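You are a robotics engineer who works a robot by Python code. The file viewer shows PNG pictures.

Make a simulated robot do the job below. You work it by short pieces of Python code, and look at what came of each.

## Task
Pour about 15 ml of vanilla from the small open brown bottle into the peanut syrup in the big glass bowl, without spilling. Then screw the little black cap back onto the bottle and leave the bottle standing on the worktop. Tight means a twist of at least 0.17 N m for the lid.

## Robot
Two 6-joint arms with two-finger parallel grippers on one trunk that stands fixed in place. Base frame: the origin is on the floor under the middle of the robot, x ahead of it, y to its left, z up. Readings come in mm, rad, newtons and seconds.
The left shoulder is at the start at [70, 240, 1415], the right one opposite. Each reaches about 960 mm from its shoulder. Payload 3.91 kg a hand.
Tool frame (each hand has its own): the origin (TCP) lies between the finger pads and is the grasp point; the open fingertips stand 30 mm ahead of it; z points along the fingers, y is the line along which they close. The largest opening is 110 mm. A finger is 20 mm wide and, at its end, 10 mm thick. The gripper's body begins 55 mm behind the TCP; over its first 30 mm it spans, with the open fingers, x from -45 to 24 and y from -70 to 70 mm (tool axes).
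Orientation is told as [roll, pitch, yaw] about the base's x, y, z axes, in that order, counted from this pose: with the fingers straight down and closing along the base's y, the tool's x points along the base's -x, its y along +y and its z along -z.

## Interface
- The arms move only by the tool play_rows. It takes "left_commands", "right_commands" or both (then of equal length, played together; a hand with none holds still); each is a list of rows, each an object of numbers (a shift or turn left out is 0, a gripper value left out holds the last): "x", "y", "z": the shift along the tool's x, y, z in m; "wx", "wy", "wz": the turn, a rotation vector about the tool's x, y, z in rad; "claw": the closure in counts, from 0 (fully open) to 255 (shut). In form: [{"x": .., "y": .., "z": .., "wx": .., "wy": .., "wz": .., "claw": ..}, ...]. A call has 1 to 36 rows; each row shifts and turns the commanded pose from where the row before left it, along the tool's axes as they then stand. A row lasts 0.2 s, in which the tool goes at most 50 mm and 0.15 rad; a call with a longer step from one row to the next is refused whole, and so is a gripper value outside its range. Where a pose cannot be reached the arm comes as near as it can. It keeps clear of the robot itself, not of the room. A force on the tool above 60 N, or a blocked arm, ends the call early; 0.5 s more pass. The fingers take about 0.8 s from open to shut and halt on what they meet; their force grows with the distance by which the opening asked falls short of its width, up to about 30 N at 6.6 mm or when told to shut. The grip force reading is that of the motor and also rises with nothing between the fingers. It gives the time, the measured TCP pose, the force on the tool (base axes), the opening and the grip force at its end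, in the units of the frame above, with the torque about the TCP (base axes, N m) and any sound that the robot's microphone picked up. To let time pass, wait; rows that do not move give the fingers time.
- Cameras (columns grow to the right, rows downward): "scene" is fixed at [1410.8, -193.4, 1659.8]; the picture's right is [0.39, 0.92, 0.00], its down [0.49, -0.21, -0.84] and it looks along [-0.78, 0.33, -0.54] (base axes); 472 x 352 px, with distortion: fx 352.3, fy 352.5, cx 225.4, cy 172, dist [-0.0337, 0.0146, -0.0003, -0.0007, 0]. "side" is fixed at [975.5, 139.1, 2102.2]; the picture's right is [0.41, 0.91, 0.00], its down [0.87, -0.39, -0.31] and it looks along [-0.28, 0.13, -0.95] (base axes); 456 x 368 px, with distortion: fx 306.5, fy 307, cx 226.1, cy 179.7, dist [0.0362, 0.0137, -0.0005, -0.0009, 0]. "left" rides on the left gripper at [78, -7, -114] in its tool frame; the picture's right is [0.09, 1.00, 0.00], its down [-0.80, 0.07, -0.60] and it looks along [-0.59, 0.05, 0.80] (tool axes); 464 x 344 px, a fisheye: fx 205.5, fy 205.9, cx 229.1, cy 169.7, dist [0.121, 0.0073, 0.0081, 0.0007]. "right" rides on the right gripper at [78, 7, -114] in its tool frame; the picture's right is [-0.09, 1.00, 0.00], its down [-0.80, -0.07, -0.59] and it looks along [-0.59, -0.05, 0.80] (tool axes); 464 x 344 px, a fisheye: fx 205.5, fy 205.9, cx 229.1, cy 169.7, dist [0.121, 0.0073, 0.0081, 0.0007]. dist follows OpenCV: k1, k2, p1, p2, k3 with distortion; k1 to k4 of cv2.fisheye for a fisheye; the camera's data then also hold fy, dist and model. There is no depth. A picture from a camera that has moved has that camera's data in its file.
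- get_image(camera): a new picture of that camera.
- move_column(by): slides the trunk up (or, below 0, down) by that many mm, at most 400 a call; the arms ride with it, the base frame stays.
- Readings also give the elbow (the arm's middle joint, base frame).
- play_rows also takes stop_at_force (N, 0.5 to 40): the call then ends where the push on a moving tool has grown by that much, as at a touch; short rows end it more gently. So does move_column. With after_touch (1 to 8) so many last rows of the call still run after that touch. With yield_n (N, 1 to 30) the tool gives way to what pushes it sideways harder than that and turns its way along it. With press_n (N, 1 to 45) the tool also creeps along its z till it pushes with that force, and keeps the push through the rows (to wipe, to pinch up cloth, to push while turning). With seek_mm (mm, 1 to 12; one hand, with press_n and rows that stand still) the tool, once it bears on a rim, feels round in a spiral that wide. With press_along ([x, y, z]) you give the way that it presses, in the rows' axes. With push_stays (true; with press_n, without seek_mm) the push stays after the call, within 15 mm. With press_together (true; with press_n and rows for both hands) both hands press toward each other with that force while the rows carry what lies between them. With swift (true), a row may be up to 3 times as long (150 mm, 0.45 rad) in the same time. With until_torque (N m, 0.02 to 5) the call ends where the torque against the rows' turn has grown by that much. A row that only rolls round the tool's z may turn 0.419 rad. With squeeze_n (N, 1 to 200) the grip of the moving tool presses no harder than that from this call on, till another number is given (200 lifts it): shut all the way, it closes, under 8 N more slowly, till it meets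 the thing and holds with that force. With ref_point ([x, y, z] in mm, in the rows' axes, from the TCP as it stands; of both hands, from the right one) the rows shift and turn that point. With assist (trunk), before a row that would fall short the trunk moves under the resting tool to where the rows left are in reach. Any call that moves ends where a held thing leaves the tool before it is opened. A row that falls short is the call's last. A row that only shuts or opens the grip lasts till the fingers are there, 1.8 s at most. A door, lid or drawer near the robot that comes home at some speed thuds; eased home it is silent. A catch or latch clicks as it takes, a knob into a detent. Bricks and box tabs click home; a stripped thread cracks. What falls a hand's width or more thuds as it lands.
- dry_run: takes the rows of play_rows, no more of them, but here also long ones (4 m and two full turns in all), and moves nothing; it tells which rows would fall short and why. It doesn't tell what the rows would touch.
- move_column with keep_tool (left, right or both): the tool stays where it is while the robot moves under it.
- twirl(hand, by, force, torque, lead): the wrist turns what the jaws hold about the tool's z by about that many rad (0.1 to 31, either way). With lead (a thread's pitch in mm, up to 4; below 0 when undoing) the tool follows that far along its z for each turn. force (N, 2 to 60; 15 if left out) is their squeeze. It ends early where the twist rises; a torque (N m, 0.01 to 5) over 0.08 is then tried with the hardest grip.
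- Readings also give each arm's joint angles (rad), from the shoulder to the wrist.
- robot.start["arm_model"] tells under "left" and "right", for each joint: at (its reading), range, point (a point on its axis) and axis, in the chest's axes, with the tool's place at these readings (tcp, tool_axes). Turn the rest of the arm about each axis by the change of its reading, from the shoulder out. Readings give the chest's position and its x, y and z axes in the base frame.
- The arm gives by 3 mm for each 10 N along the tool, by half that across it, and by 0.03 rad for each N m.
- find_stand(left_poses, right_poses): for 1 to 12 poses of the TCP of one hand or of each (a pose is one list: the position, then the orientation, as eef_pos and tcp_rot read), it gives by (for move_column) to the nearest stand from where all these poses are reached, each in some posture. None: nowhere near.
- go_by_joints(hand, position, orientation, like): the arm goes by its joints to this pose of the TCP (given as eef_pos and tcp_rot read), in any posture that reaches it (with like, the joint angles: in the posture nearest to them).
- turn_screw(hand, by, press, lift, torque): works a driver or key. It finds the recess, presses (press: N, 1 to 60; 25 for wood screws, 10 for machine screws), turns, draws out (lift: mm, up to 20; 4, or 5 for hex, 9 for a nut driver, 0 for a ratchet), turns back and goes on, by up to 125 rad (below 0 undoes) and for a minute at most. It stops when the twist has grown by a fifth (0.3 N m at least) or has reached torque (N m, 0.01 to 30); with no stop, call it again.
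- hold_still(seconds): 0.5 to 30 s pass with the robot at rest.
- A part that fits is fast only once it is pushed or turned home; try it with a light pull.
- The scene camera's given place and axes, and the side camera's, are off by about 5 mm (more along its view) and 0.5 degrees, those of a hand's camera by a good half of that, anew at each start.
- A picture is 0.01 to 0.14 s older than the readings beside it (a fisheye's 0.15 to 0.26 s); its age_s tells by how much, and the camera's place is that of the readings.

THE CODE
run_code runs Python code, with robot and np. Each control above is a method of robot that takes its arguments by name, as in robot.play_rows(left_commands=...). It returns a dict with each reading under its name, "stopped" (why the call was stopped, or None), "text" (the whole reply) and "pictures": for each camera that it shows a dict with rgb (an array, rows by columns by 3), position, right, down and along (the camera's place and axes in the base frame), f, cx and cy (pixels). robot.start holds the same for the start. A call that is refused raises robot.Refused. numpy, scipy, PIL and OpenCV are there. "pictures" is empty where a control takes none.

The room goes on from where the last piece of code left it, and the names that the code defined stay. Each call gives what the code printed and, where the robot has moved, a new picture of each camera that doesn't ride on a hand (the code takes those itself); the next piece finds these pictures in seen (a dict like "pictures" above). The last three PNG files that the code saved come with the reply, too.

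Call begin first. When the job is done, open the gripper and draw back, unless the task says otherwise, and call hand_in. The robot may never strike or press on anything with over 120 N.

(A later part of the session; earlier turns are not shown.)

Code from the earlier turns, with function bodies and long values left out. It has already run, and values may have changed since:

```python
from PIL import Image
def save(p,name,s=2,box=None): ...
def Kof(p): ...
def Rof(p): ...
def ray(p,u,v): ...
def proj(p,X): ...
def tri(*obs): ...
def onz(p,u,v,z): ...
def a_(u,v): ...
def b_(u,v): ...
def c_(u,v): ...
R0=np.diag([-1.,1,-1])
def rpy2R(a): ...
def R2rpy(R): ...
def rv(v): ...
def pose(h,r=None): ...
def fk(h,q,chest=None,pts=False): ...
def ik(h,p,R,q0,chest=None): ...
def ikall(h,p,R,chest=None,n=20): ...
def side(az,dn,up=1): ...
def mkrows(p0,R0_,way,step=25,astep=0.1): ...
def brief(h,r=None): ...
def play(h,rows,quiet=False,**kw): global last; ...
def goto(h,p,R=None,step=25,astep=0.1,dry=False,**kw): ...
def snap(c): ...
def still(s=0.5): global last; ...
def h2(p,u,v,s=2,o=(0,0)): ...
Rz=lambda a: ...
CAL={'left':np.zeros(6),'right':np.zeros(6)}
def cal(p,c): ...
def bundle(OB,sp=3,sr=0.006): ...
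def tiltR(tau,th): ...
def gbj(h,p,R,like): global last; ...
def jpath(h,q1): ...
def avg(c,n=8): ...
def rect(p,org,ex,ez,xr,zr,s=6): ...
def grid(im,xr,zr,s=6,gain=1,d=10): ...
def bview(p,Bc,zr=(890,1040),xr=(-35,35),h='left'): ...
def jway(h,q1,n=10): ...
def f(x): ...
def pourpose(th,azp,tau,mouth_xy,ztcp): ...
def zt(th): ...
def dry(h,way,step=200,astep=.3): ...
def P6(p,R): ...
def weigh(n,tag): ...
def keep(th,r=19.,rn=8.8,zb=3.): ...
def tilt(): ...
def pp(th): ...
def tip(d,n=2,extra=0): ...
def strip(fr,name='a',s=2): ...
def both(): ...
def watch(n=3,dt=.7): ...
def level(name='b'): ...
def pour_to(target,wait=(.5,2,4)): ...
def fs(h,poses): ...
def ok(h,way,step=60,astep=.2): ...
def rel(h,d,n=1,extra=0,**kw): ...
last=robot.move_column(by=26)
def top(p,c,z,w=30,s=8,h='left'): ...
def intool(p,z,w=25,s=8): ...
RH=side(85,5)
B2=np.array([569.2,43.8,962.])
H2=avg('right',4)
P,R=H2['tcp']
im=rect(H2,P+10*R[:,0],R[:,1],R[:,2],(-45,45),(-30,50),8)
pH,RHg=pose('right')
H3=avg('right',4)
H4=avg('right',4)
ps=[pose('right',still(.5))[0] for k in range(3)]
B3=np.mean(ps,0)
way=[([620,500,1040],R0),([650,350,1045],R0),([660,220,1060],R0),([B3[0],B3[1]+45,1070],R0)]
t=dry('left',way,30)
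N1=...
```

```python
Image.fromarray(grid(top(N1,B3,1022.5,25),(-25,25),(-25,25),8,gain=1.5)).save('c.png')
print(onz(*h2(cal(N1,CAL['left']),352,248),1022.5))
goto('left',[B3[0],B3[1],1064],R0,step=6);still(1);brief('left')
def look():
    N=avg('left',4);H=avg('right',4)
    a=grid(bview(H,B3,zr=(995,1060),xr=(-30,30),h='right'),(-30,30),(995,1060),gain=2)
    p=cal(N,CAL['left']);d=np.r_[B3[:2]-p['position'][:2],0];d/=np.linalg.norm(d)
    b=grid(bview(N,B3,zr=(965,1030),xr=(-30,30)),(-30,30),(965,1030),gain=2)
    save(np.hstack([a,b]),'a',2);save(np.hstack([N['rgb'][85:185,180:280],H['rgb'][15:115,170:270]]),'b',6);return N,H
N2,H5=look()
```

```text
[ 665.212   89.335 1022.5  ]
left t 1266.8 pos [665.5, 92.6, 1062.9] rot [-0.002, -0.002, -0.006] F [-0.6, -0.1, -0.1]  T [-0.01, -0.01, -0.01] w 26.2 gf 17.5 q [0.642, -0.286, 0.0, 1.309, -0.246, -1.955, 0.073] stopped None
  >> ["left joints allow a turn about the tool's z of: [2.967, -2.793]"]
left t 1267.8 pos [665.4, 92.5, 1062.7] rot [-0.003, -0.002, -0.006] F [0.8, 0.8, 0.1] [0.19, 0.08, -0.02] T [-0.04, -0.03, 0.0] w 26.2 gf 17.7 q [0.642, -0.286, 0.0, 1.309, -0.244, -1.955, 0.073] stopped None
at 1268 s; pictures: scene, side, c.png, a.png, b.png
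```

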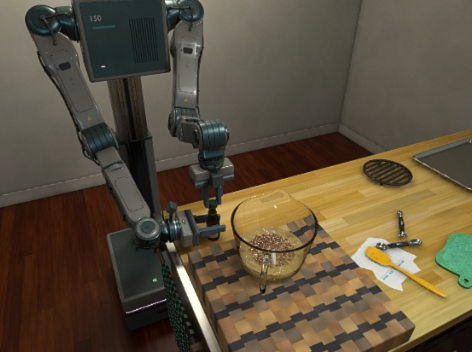

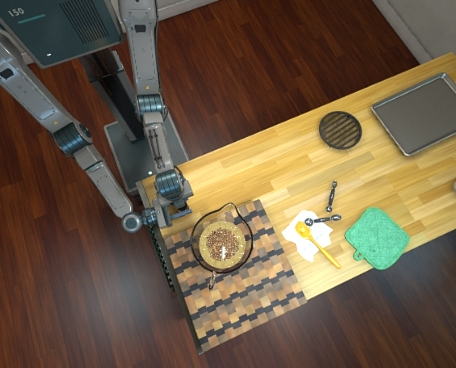

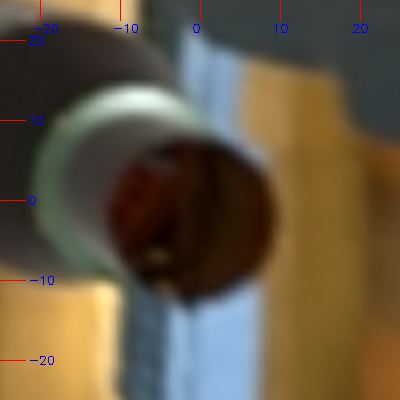

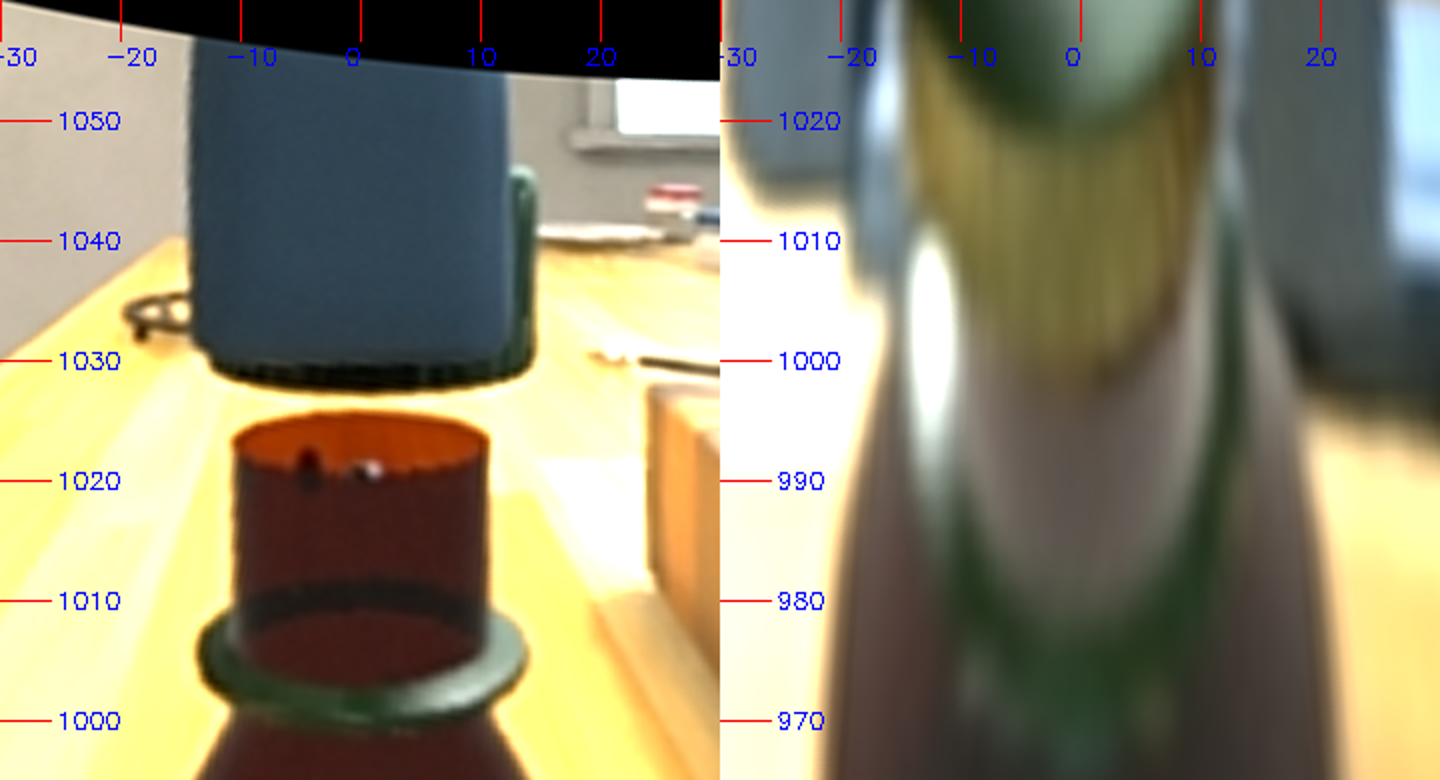

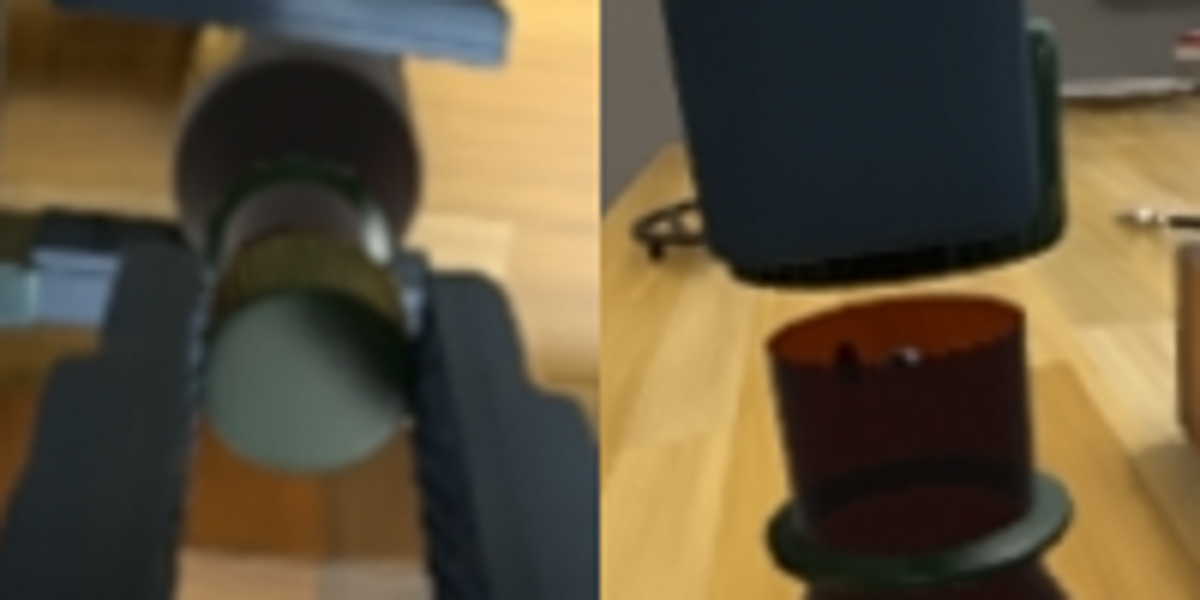

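```python
rel('left',[-1.0,-2.1,0],quiet=True)
rows=[dict(wz=-np.radians(150)/18)]*18
t=robot.dry_run(left_commands=rows+[dict(z=.022)]+[dict(wz=.3)]*17)['text'];print(t)
if 'every' in t:
    play('left',rows);still(1);brief('left');N3,H6=look()
```

```text
every row is in reach
left t 1272.7 pos [664.2, 89.3, 1062.4] rot [0.003, 0.001, 2.61] F [0.5, 0.9, 0.0]  T [-0.01, -0.01, -0.02] w 26.2 gf 17.2 q [0.644, -0.29, 0.0, 1.306, -0.248, -1.957, 2.691] stopped None
  >> ["left joints allow a turn about the tool's z of: [5.585, -0.175]"]
left t 1273.7 pos [665.2, 90.2, 1062.5] rot [0.003, -0.001, 2.61] F [0.0, 0.0, -0.4] [0.22, -0.3, -0.14] T [0.0, -0.02, -0.03] w 26.2 gf 17.5 q [0.644, -0.29, 0.0, 1.306, -0.248, -1.957, 2.691] stopped None
at 1274 s; pictures: scene, side, a.png, b.png
```

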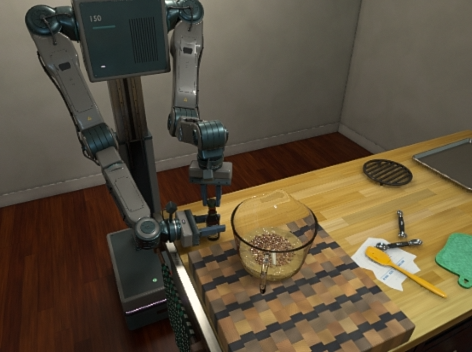

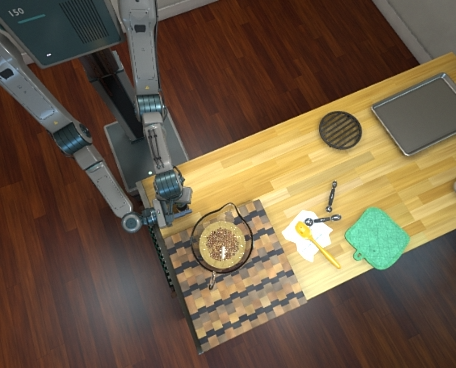

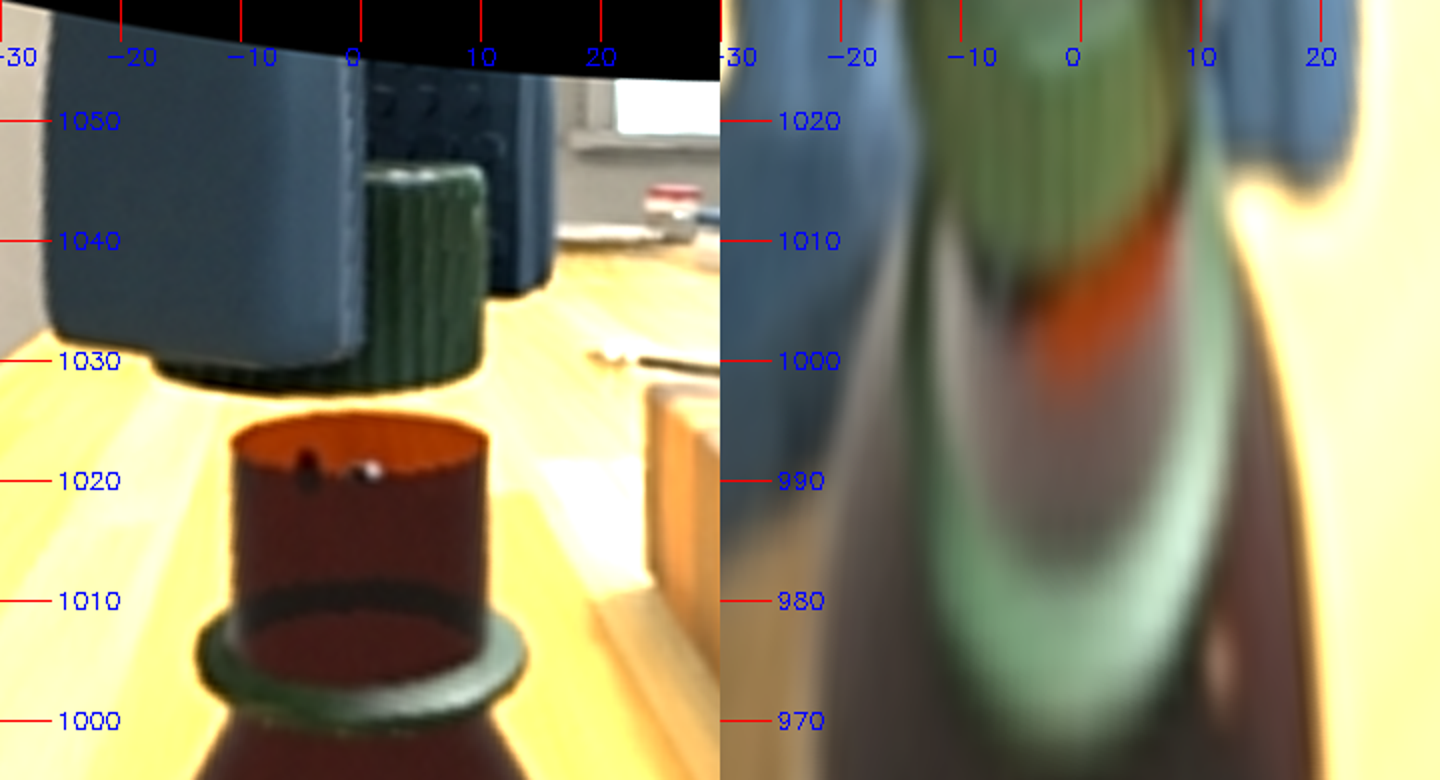

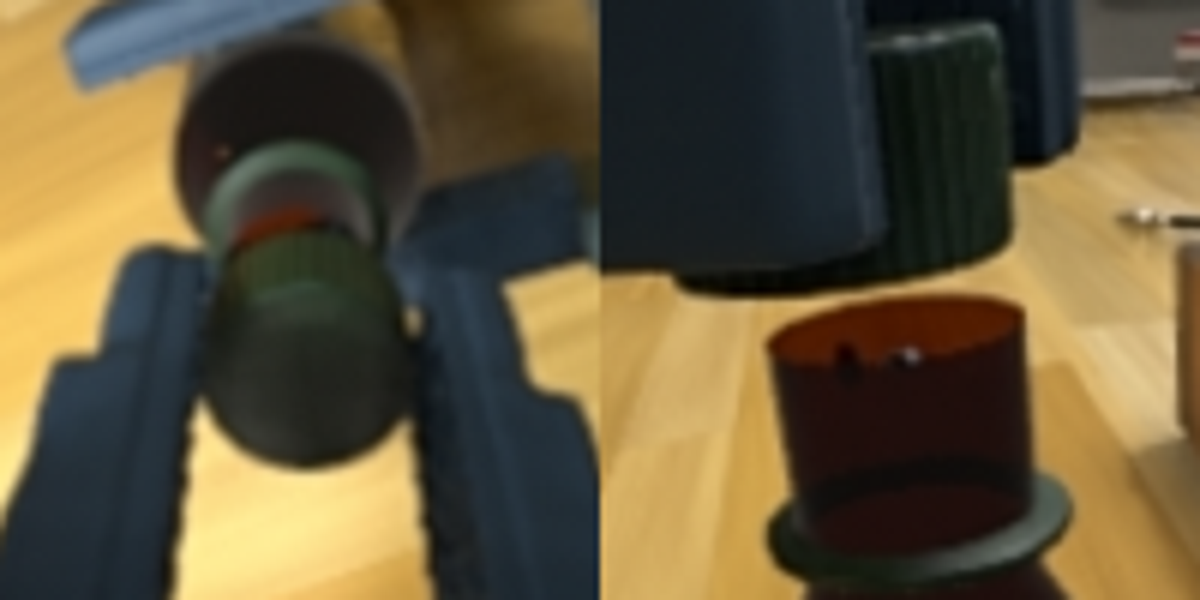

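```python
rel('left',[3.4,-0.8,-3.5],n=2,quiet=True);still(1);brief('left');N3,H6=look()
```

```text
left t 1275.5 pos [668.8, 89.1, 1059.6] rot [0.003, 0.001, 2.61] F [0.1, 0.2, 0.1] [0.11, -0.13, -0.28] T [0.0, -0.02, -0.02] w 26.2 gf 17.6 q [0.649, -0.288, 0.0, 1.286, -0.244, -1.944, 2.695] stopped None
at 1276 s; pictures: scene, side, a.png, b.png
```

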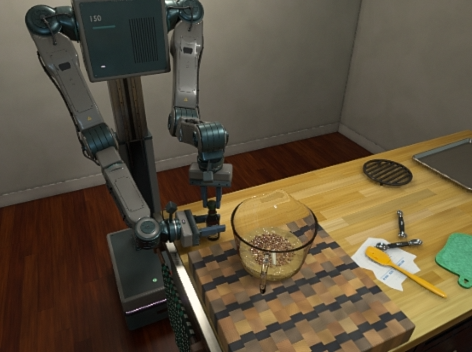

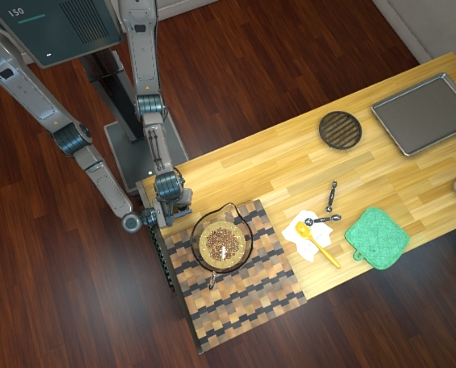

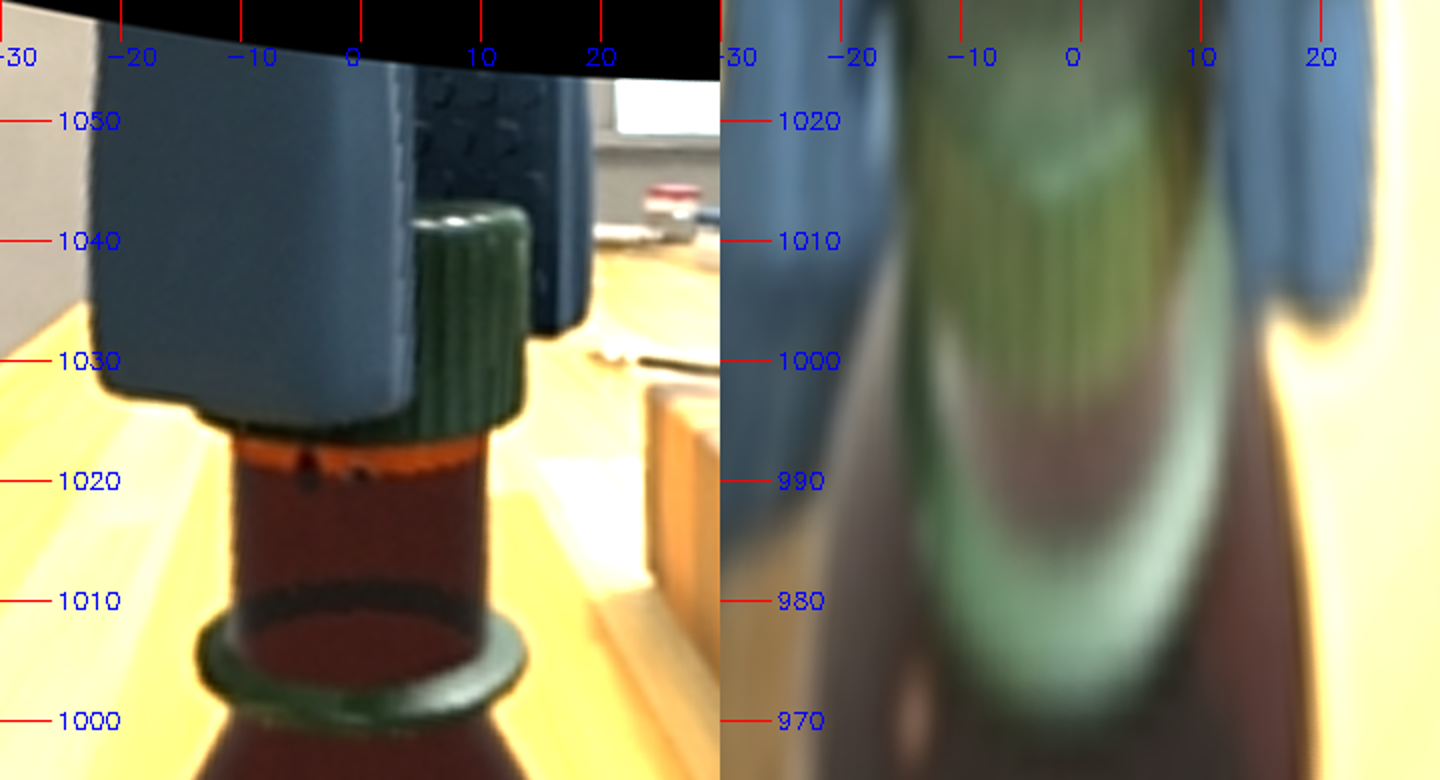

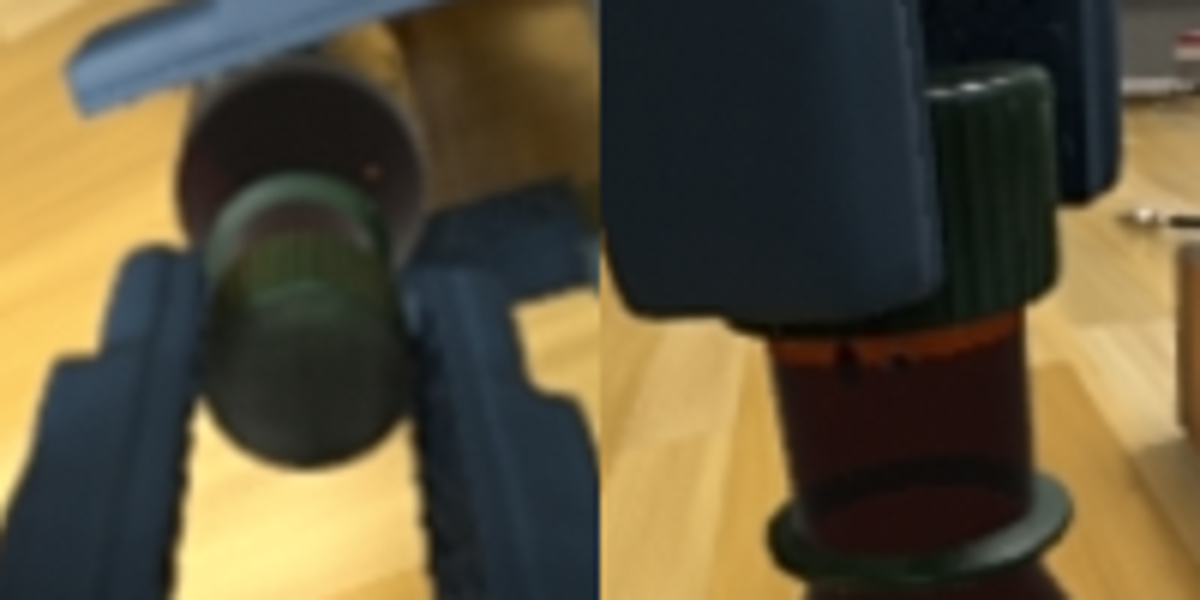

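```python
play('left',[dict(z=.001)]*17,stop_at_force=3);still(1.5);brief('left');brief('right');N4,H7=look()
```

```text
left t 1279.1 pos [669.3, 89.7, 1047.5] rot [0.004, 0.001, 2.61] F [-0.4, -0.4, 1.3]  T [-0.01, -0.02, -0.02] w 26.2 gf 17.4 q [0.641, -0.284, 0.0, 1.269, -0.239, -1.918, 2.698] stopped stopped in row 15 (left hand): the force on the tool changed by as much as was asked; the commanded pose now lies on the row's line, as far along as the tool got
  >> ["left joints allow a turn about the tool's z of: [5.585, -0.175]", "stopped in row 15 (left hand): the force on the tool changed by as much as was asked; the commanded pose now lies on the row's line, as far along as the tool got"]
left t 1280.6 pos [669.3, 89.2, 1047.6] rot [0.003, 0.001, 2.61] F [0.9, 0.7, 1.0] [0.22, -0.18, 0.95] T [0.01, -0.03, -0.01] w 26.2 gf 17.7 q [0.639, -0.286, 0.0, 1.269, -0.243, -1.916, 2.698] stopped None
right t 1280.6 pos [666.8, 90.6, 961.5] rot [-0.038, 1.48, -1.697] F [-0.6, 0.3, -1.7] [-0.51, 0.54, -0.79] T [0.02, -0.02, 0.0] w 41.3 gf 30.5 q [0.623, -0.197, 0.0, 0.583, 1.405, -1.292, 1.23] stopped None
at 1281 s; pictures: scene, side, a.png, b.png
```

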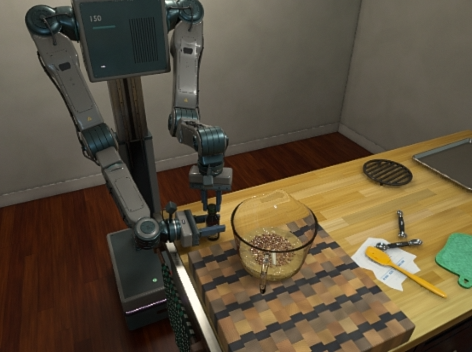

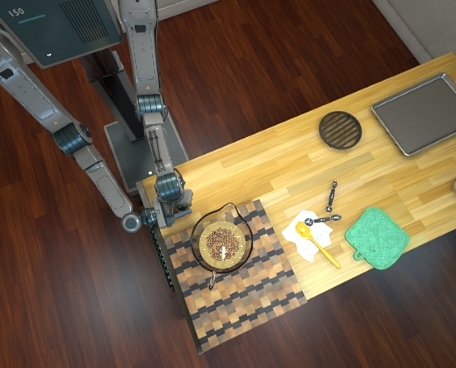

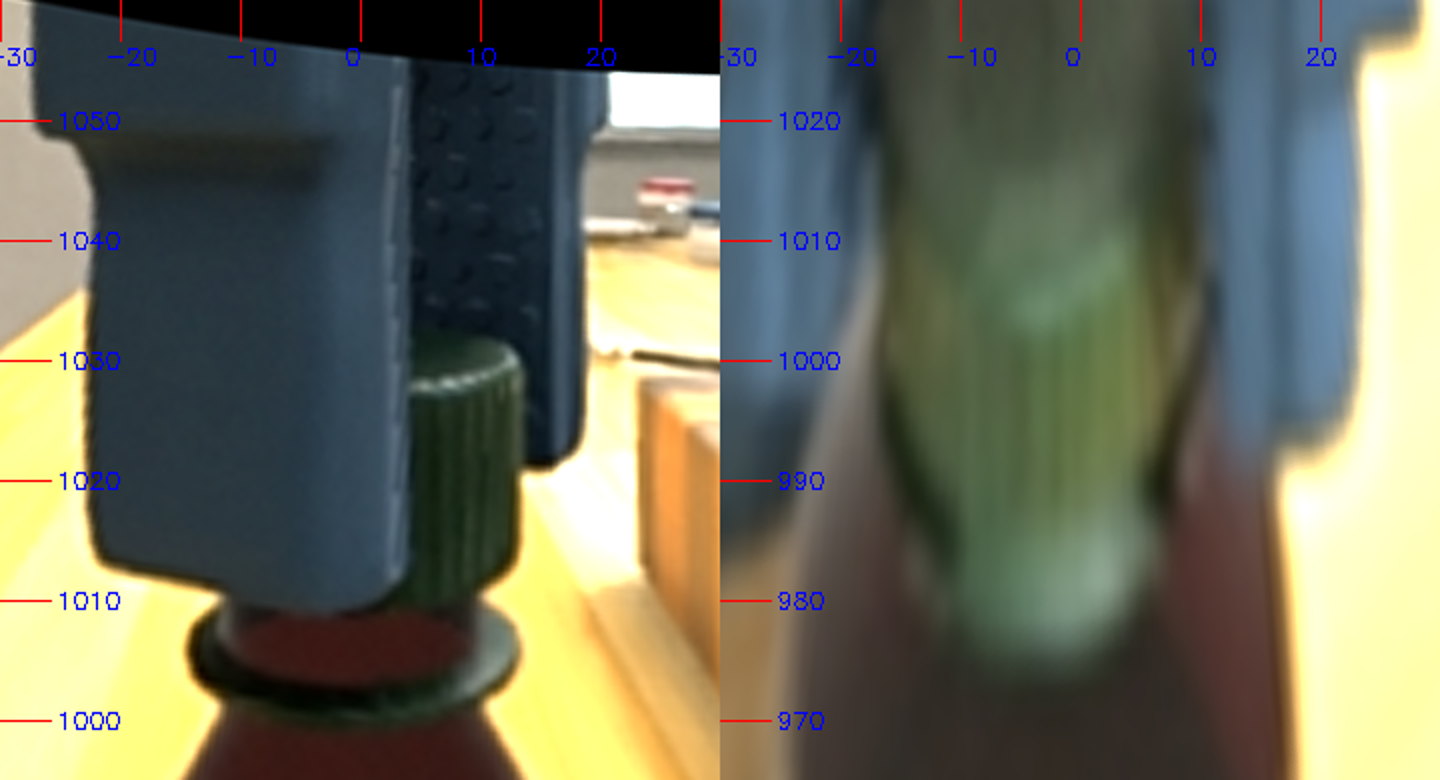

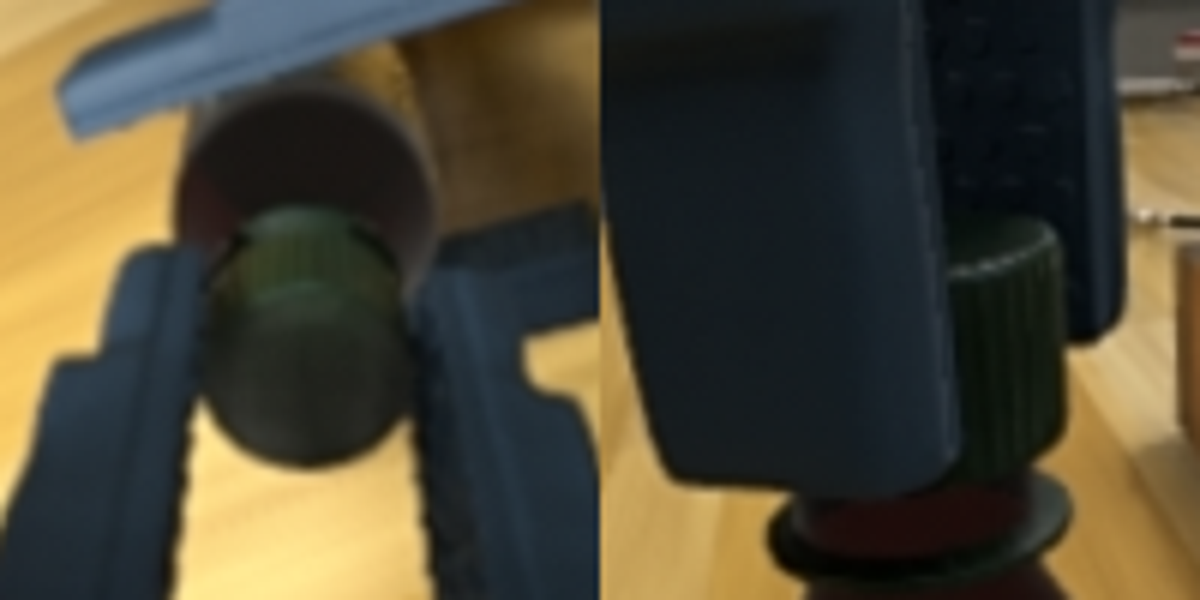

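```python
play('left',[dict(claw=255),{},{}],squeeze_n=30,quiet=True)
for k in range(3):
    play('left',[dict(wz=.1)]*16,press_n=4,until_torque=.12,ref_point=[-1.9,0,0]);brief('right')
    if last['stopped']: break
still(1);brief('left');N5,H8=look()
```

```text
left t 1285.0 pos [666.0, 88.9, 1046.3] rot [0.004, -0.001, 1.015] F [-0.1, 1.1, 3.5]  T [0.06, 0.04, 0.01] w 25.7 gf 29.8 q [0.634, -0.29, 0.0, 1.276, -0.248, -1.918, 1.103] stopped None
  >> ["left joints allow a turn about the tool's z of: [4.014, -1.92]"]
right t 1285.0 pos [667.1, 90.5, 961.5] rot [-0.037, 1.481, -1.697] F [0.8, 0.1, -1.6]  T [-0.02, 0.0, -0.04] w 41.3 gf 30.1 q [0.623, -0.197, 0.0, 0.583, 1.405, -1.292, 1.23] stopped None
  >> ["left joints allow a turn about the tool's z of: [4.014, -1.92]"]
left t 1288.8 pos [664.9, 91.0, 1045.6] rot [0.0, 0.002, -0.587] F [-0.1, -0.2, 3.2]  T [0.0, -0.01, 0.04] w 25.7 gf 29.0 q [0.628, -0.284, 0.0, 1.283, -0.248, -1.918, -0.503] stopped None
  >> ["left joints allow a turn about the tool's z of: [2.443, -3.491]"]
right t 1288.8 pos [667.1, 90.6, 961.5] rot [-0.041, 1.477, -1.699] F [1.5, 0.5, -1.3]  T [-0.04, -0.02, -0.03] w 41.3 gf 30.5 q [0.623, -0.199, 0.0, 0.583, 1.401, -1.292, 1.232] stopped None
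  >> ["left joints allow a turn about the tool's z of: [2.443, -3.491]"]
left t 1292.1 pos [667.3, 92.1, 1044.0] rot [0.001, 0.002, -1.829] F [-0.5, -1.6, 0.4]  T [-0.03, 0.01, -0.18] w 25.7 gf 29.4 q [0.632, -0.281, 0.0, 1.276, -0.241, -1.911, -1.745] stopped stopped in row 14 (left hand): the torque grew by the amount asked; the commanded pose is now the measured one
  >> ["left joints allow a turn about the tool's z of: [1.222, -4.712]", 'stopped in row 14 (left hand): the torque grew by the amount asked; the commanded pose is now the measured one']
right t 1292.1 pos [667.2, 90.6, 961.5] rot [-0.051, 1.477, -1.706] F [1.2, 0.3, -2.7]  T [-0.04, -0.01, 0.21] w 41.3 gf 29.2 q [0.625, -0.197, 0.0, 0.581, 1.401, -1.295, 1.234] stopped stopped in row 14 (left hand): the torque grew by the amount asked; the commanded pose is now the measured one
  >> ["left joints allow a turn about the tool's z of: [1.222, -4.712]", 'stopped in row 14 (left hand): the torque grew by the amount asked; the commanded pose is now the measured one']
left t 1293.1 pos [667.2, 92.1, 1044.0] rot [0.005, 0.001, -1.826] F [-1.5, -1.0, 1.8] [-0.27, -1.3, 1.31] T [-0.05, 0.02, -0.18] w 25.7 gf 29.0 q [0.632, -0.281, 0.0, 1.278, -0.241, -1.911, -1.74] stopped None
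at 1293 s; pictures: scene, side, a.png, b.png
```

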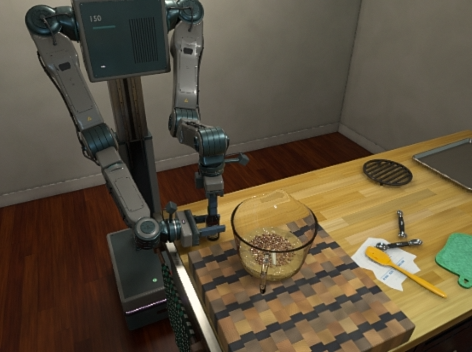

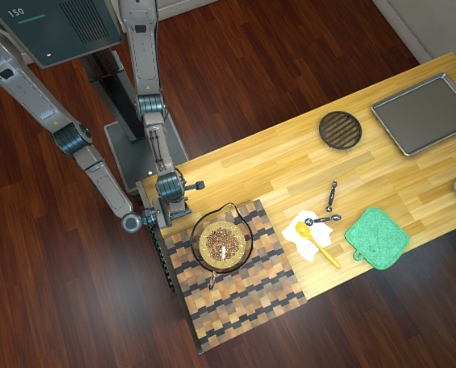

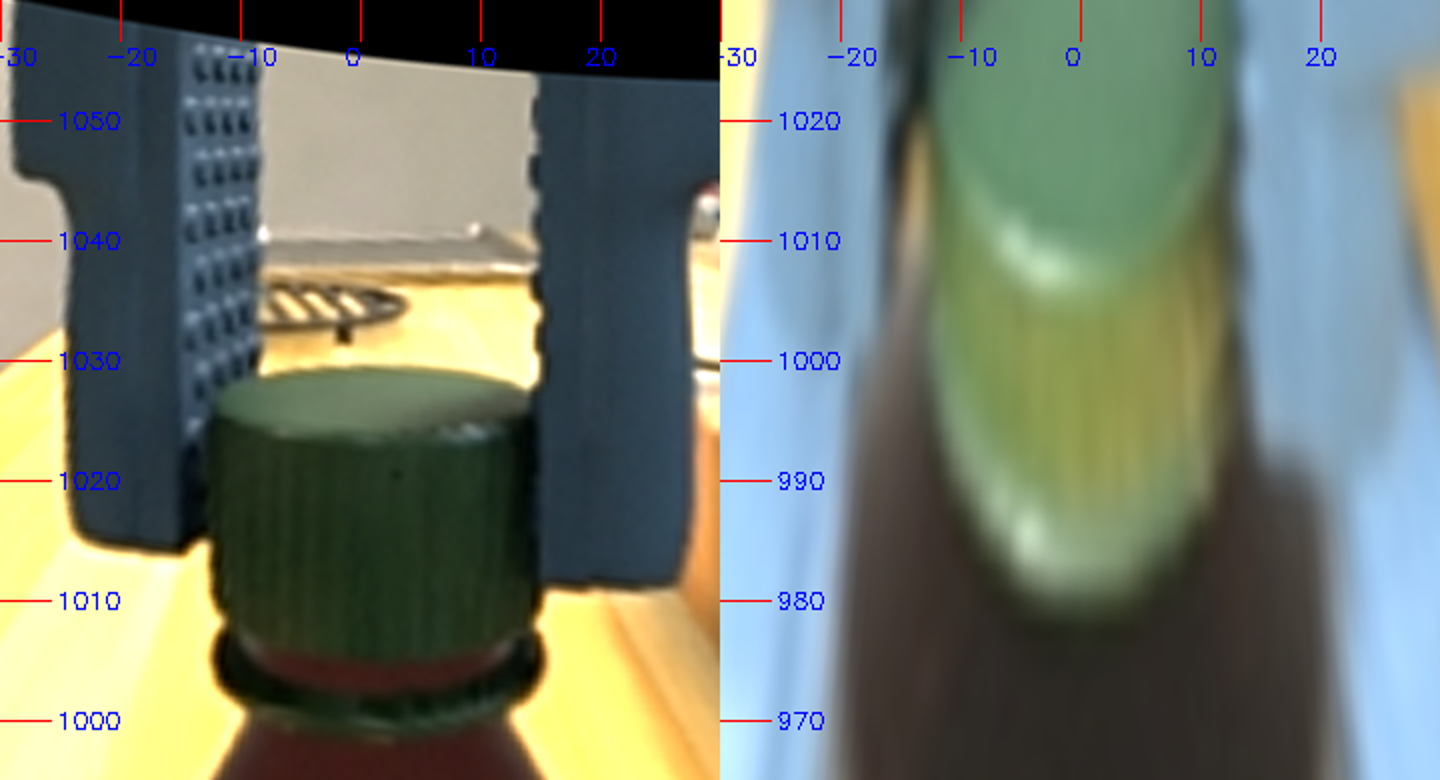

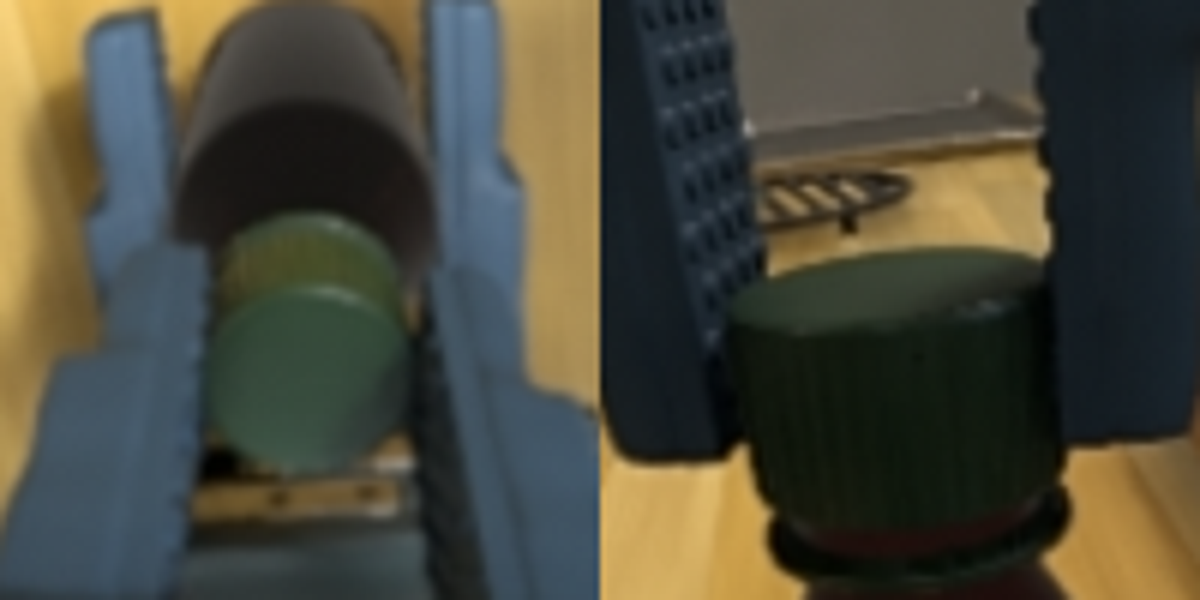

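```python
def tq(n=4):
    v=[]
    for k in range(n):
        r=still(.5);v.append([r['left_ft_torque'][2],r['right_ft_torque'][2]])
    return np.mean(v,0)
print('now',tq(),last['left_tcp_rot'])
for k in range(14):
    play('left',[dict(wz=.015)],ref_point=[-1.9,0,0],quiet=True);t=tq(3)
    print(k,t,last['left_tcp_rot'][2],last['left_eef_pos'],last['left_mean force'],[l for l in last['text'].split('\n') if 'sound' in l.lower()])
    if t[0]>.2 or last['stopped']: break
```

```text
now [-0.195  0.217] [0.005, 0.001, -1.826]
0 [0.007 0.017] -1.836 [667.2, 91.7, 1044.0] [0.1, 0.06, 1.18] []
1 [ 0.207 -0.18 ] -1.845 [667.4, 91.9, 1044.0] [0.13, -0.81, 0.92] []
at 1299 s; pictures: scene, side
```

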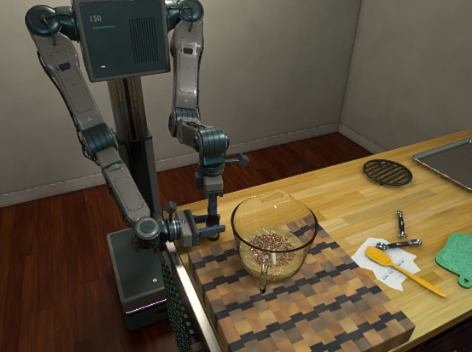

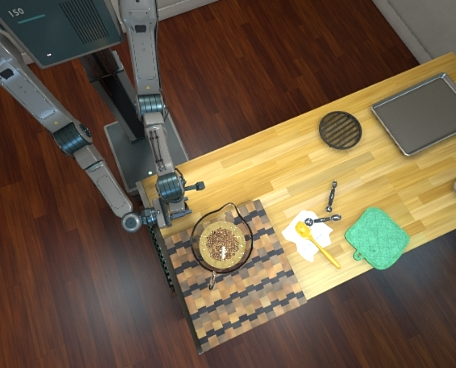

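```python
for k in range(16):
    play('left',[dict(wz=.005)],ref_point=[-1.9,0,0],quiet=True);t=tq(4)
    print(k,t,last['left_tcp_rot'][2],last['left_eef_pos'],last['left_mean force'],[l for l in last['text'].split('\n') if not l.startswith(('clock','left_','right_','trunk travel','chest'))])
    if (t[0]-t[1])/2>.255 or last['stopped']: break
N6,H9=look()
save(np.hstack([H7['rgb'][60:210,170:290],H9['rgb'][60:210,170:290]]),'c',5)
```

```text
0 [ 0.208 -0.175] -1.845 [667.4, 91.9, 1044.0] [-0.21, -1.14, 1.35] []
1 [ 0.188 -0.193] -1.853 [666.1, 91.1, 1044.2] [0.13, 1.35, 0.88] []
2 [ 0.195 -0.193] -1.855 [666.3, 91.4, 1044.2] [-0.15, -0.5, 1.04] []
3 [ 0.203 -0.19 ] -1.867 [666.4, 91.5, 1044.2] [-0.91, -0.92, 0.95] []
4 [ 0.195 -0.195] -1.867 [666.4, 91.5, 1044.2] [-0.64, -0.75, 1.0] []
5 [ 0.18 -0.18] -1.867 [666.4, 91.6, 1044.2] [-0.54, -0.51, 0.88] []
6 [ 0.215 -0.213] -1.878 [666.5, 91.7, 1044.2] [-1.02, -1.36, 1.29] []
7 [ 0.195 -0.195] -1.878 [668.4, 91.2, 1044.9] [-1.02, -0.99, 1.06] []
8 [ 0.232 -0.205] -1.89 [668.2, 90.8, 1044.9] [1.31, -0.11, 0.61] []
9 [ 0.24  -0.195] -1.892 [668.0, 91.1, 1044.9] [2.53, -1.55, 0.71] []
10 [ 0.22  -0.212] -1.894 [668.0, 91.1, 1044.9] [1.97, -1.19, 1.39] []
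11 [ 0.22  -0.237] -1.905 [668.3, 91.2, 1044.9] [0.78, -1.72, 1.07] []
12 [ 0.23 -0.21] -1.906 [668.5, 90.9, 1044.9] [0.72, -1.14, 1.15] []
13 [ 0.223 -0.225] -1.919 [668.3, 91.1, 1044.9] [-0.1, -0.27, 1.12] []
14 [ 0.21  -0.207] -1.919 [668.3, 91.1, 1044.9] [-0.25, -0.92, 1.17] []
15 [ 0.218 -0.222] -1.919 [668.3, 91.2, 1044.9] [0.18, -0.96, 1.04] []
at 1338 s; pictures: scene, side, a.png, b.png, c.png
```

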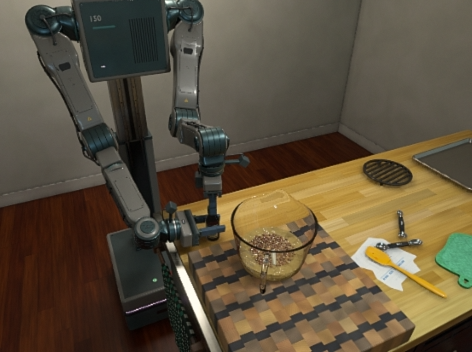

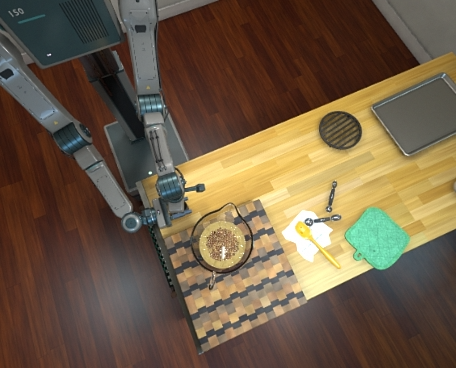

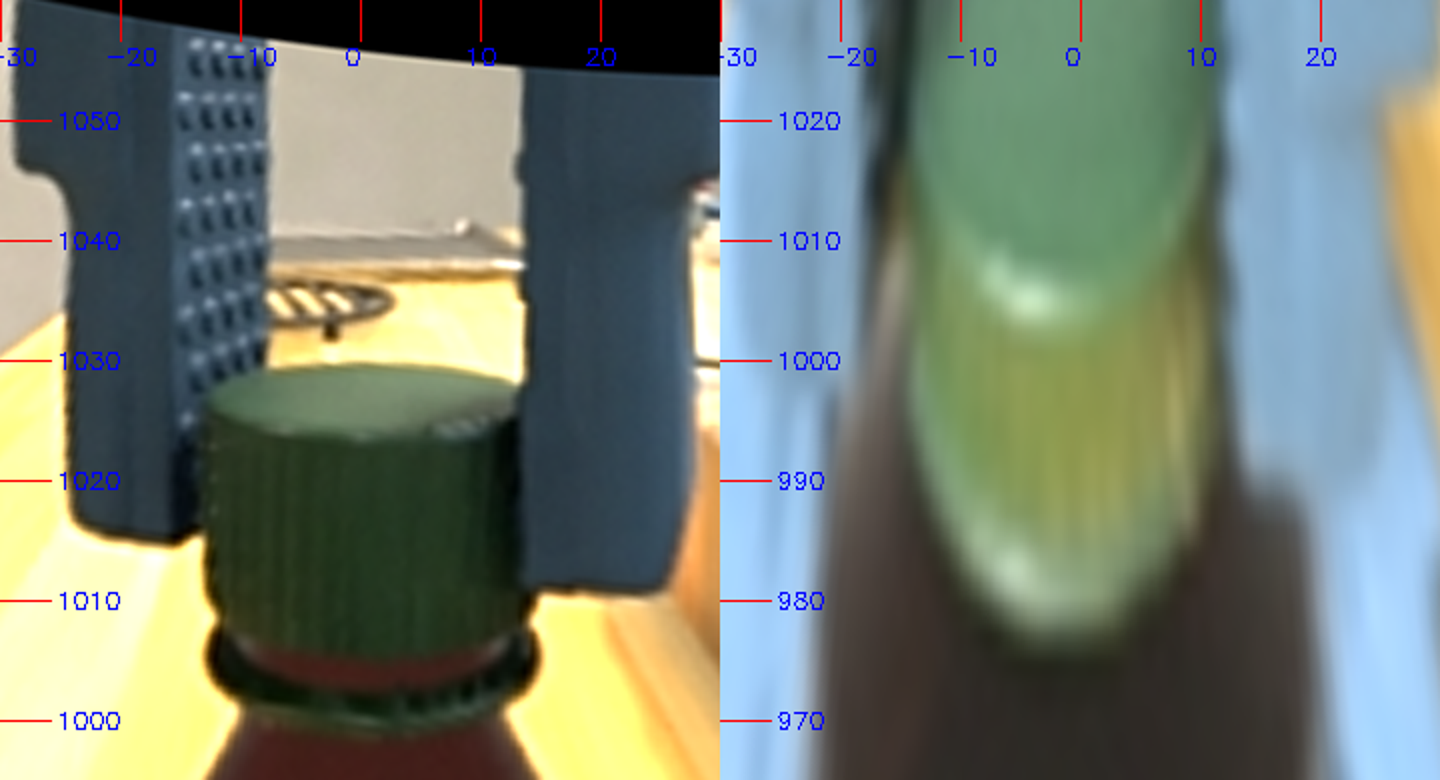

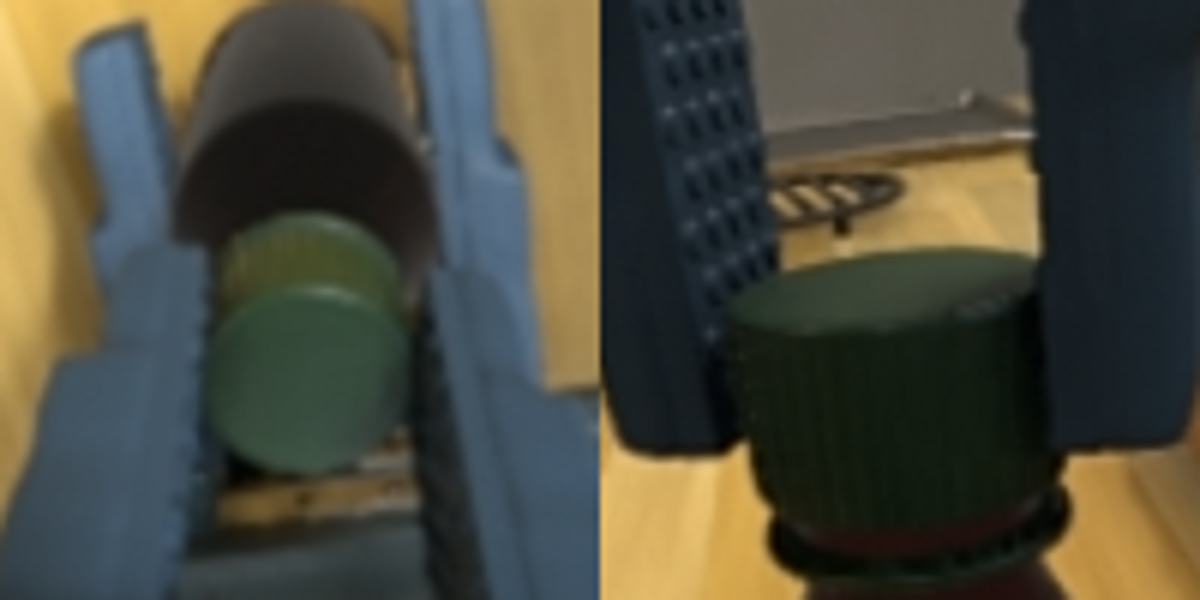

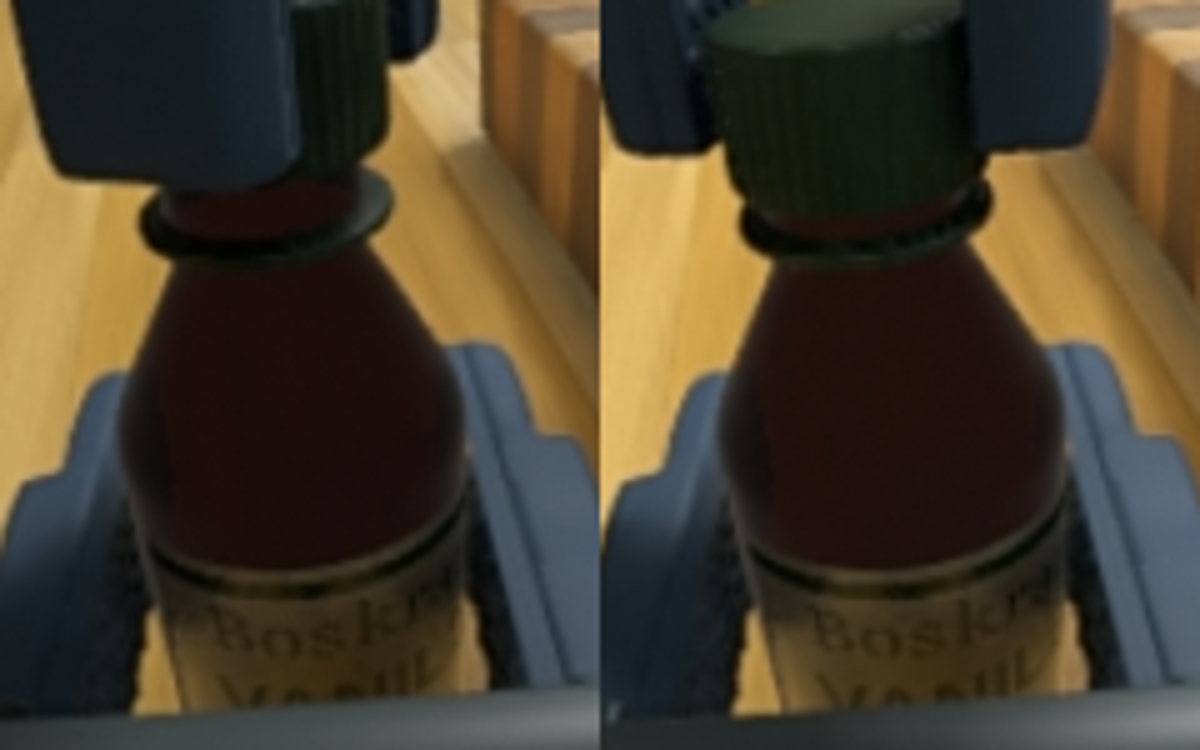

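```python
for k in range(6):
    play('left',[dict(wz=.012)]*2,ref_point=[-1.9,0,0],quiet=True);t=tq(5)
    print(k,t,last['left_tcp_rot'][2],last['left_eef_pos'],last['left_mean force'],[l for l in last['text'].split('\n') if not l.startswith(('clock','left_','right_','trunk travel','chest'))])
    if (t[0]-t[1])/2>.255 or last['stopped']: break
```

```text
0 [ 0.226 -0.238] -1.945 [668.3, 90.8, 1044.8] [0.42, 1.09, 0.92] []
1 [ 0.258 -0.256] -1.967 [668.5, 91.0, 1044.9] [-0.38, -1.14, 1.36] []
at 1344 s; pictures: scene, side
```

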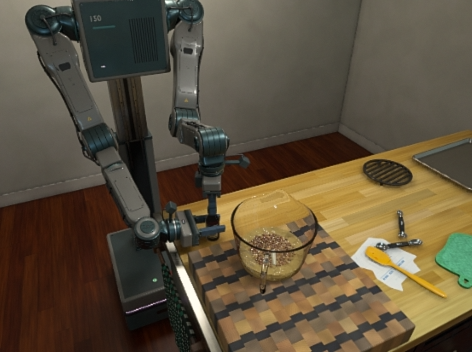

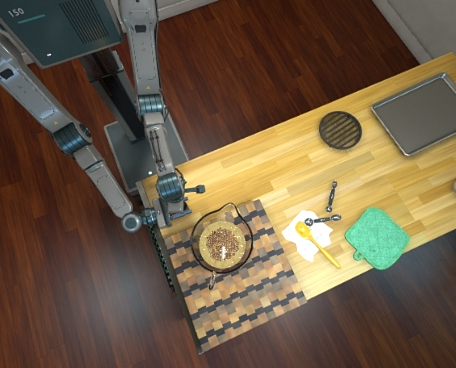

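```python
play('right',[dict(claw=140),{},{}]);play('right',[dict(claw=80),{}],quiet=True)
p,R=pose('right')
way=[(p+[0,0,5],R),(p-90*R[:,2]+[0,0,8],R),([640,-120,1000],side(85,3))]
t=dry('right',way,20);print(t)
if 'every' in t[1]:
    play('right',mkrows(p,R,way,8,.05));still(1);brief('left');pL,RL=pose('left');save(snap('right'),'a')
    rel('left',[0,0,12],n=4);still(5);brief('left');save(snap('right'),'b',5,(170,40,300,190))
```

```text
right t 1346.2 pos [667.5, 91.3, 962.1] rot [-0.055, 1.478, -1.721] F [-0.4, 0.1, -0.9] [0.18, 0.04, -0.07] T [0.01, 0.01, 0.01] w 49.2 gf 0.1 q [0.621, -0.199, 0.0, 0.585, 1.403, -1.285, 1.234] stopped None
  >> ["right joints allow a turn about the tool's z of: [1.745, -4.189]"]
(13, 'every row is in reach')
right t 1353.5 pos [639.0, -122.2, 998.4] rot [0.071, 1.52, -1.587] F [0.5, 0.4, 0.2]  T [0.03, 0.01, -0.03] w 75.2 gf 0.0 q [0.454, 0.11, 0.0, 0.974, 1.623, -1.538, 1.426] stopped None
  >> ["right joints allow a turn about the tool's z of: [1.571, -4.363]"]
left t 1354.5 pos [666.8, 90.7, 1044.8] rot [0.001, 0.0, -1.973] F [-0.5, 0.7, 0.7] [0.02, 0.54, 1.02] T [0.06, 0.0, 0.02] w 25.6 gf 29.9 q [0.635, -0.281, 0.0, 1.271, -0.239, -1.911, -1.887] stopped None
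left t 1356.4 pos [666.8, 89.9, 1056.8] rot [0.001, 0.0, -1.973] F [0.3, 0.5, -1.1]  T [0.0, 0.0, 0.01] w 25.6 gf 29.4 q [0.642, -0.284, 0.0, 1.292, -0.243, -1.939, -1.89] stopped None
  >> ["left joints allow a turn about the tool's z of: [1.047, -4.887]"]
left t 1361.5 pos [667.4, 93.1, 1056.2] rot [0.001, 0.0, -1.973] F [-0.8, -0.1, -1.5] [0.03, -0.04, -1.05] T [0.01, 0.04, -0.04] w 25.6 gf 29.2 q [0.642, -0.283, 0.0, 1.293, -0.243, -1.941, -1.89] stopped None
at 1361 s; pictures: scene, side, a.png, b.png
```

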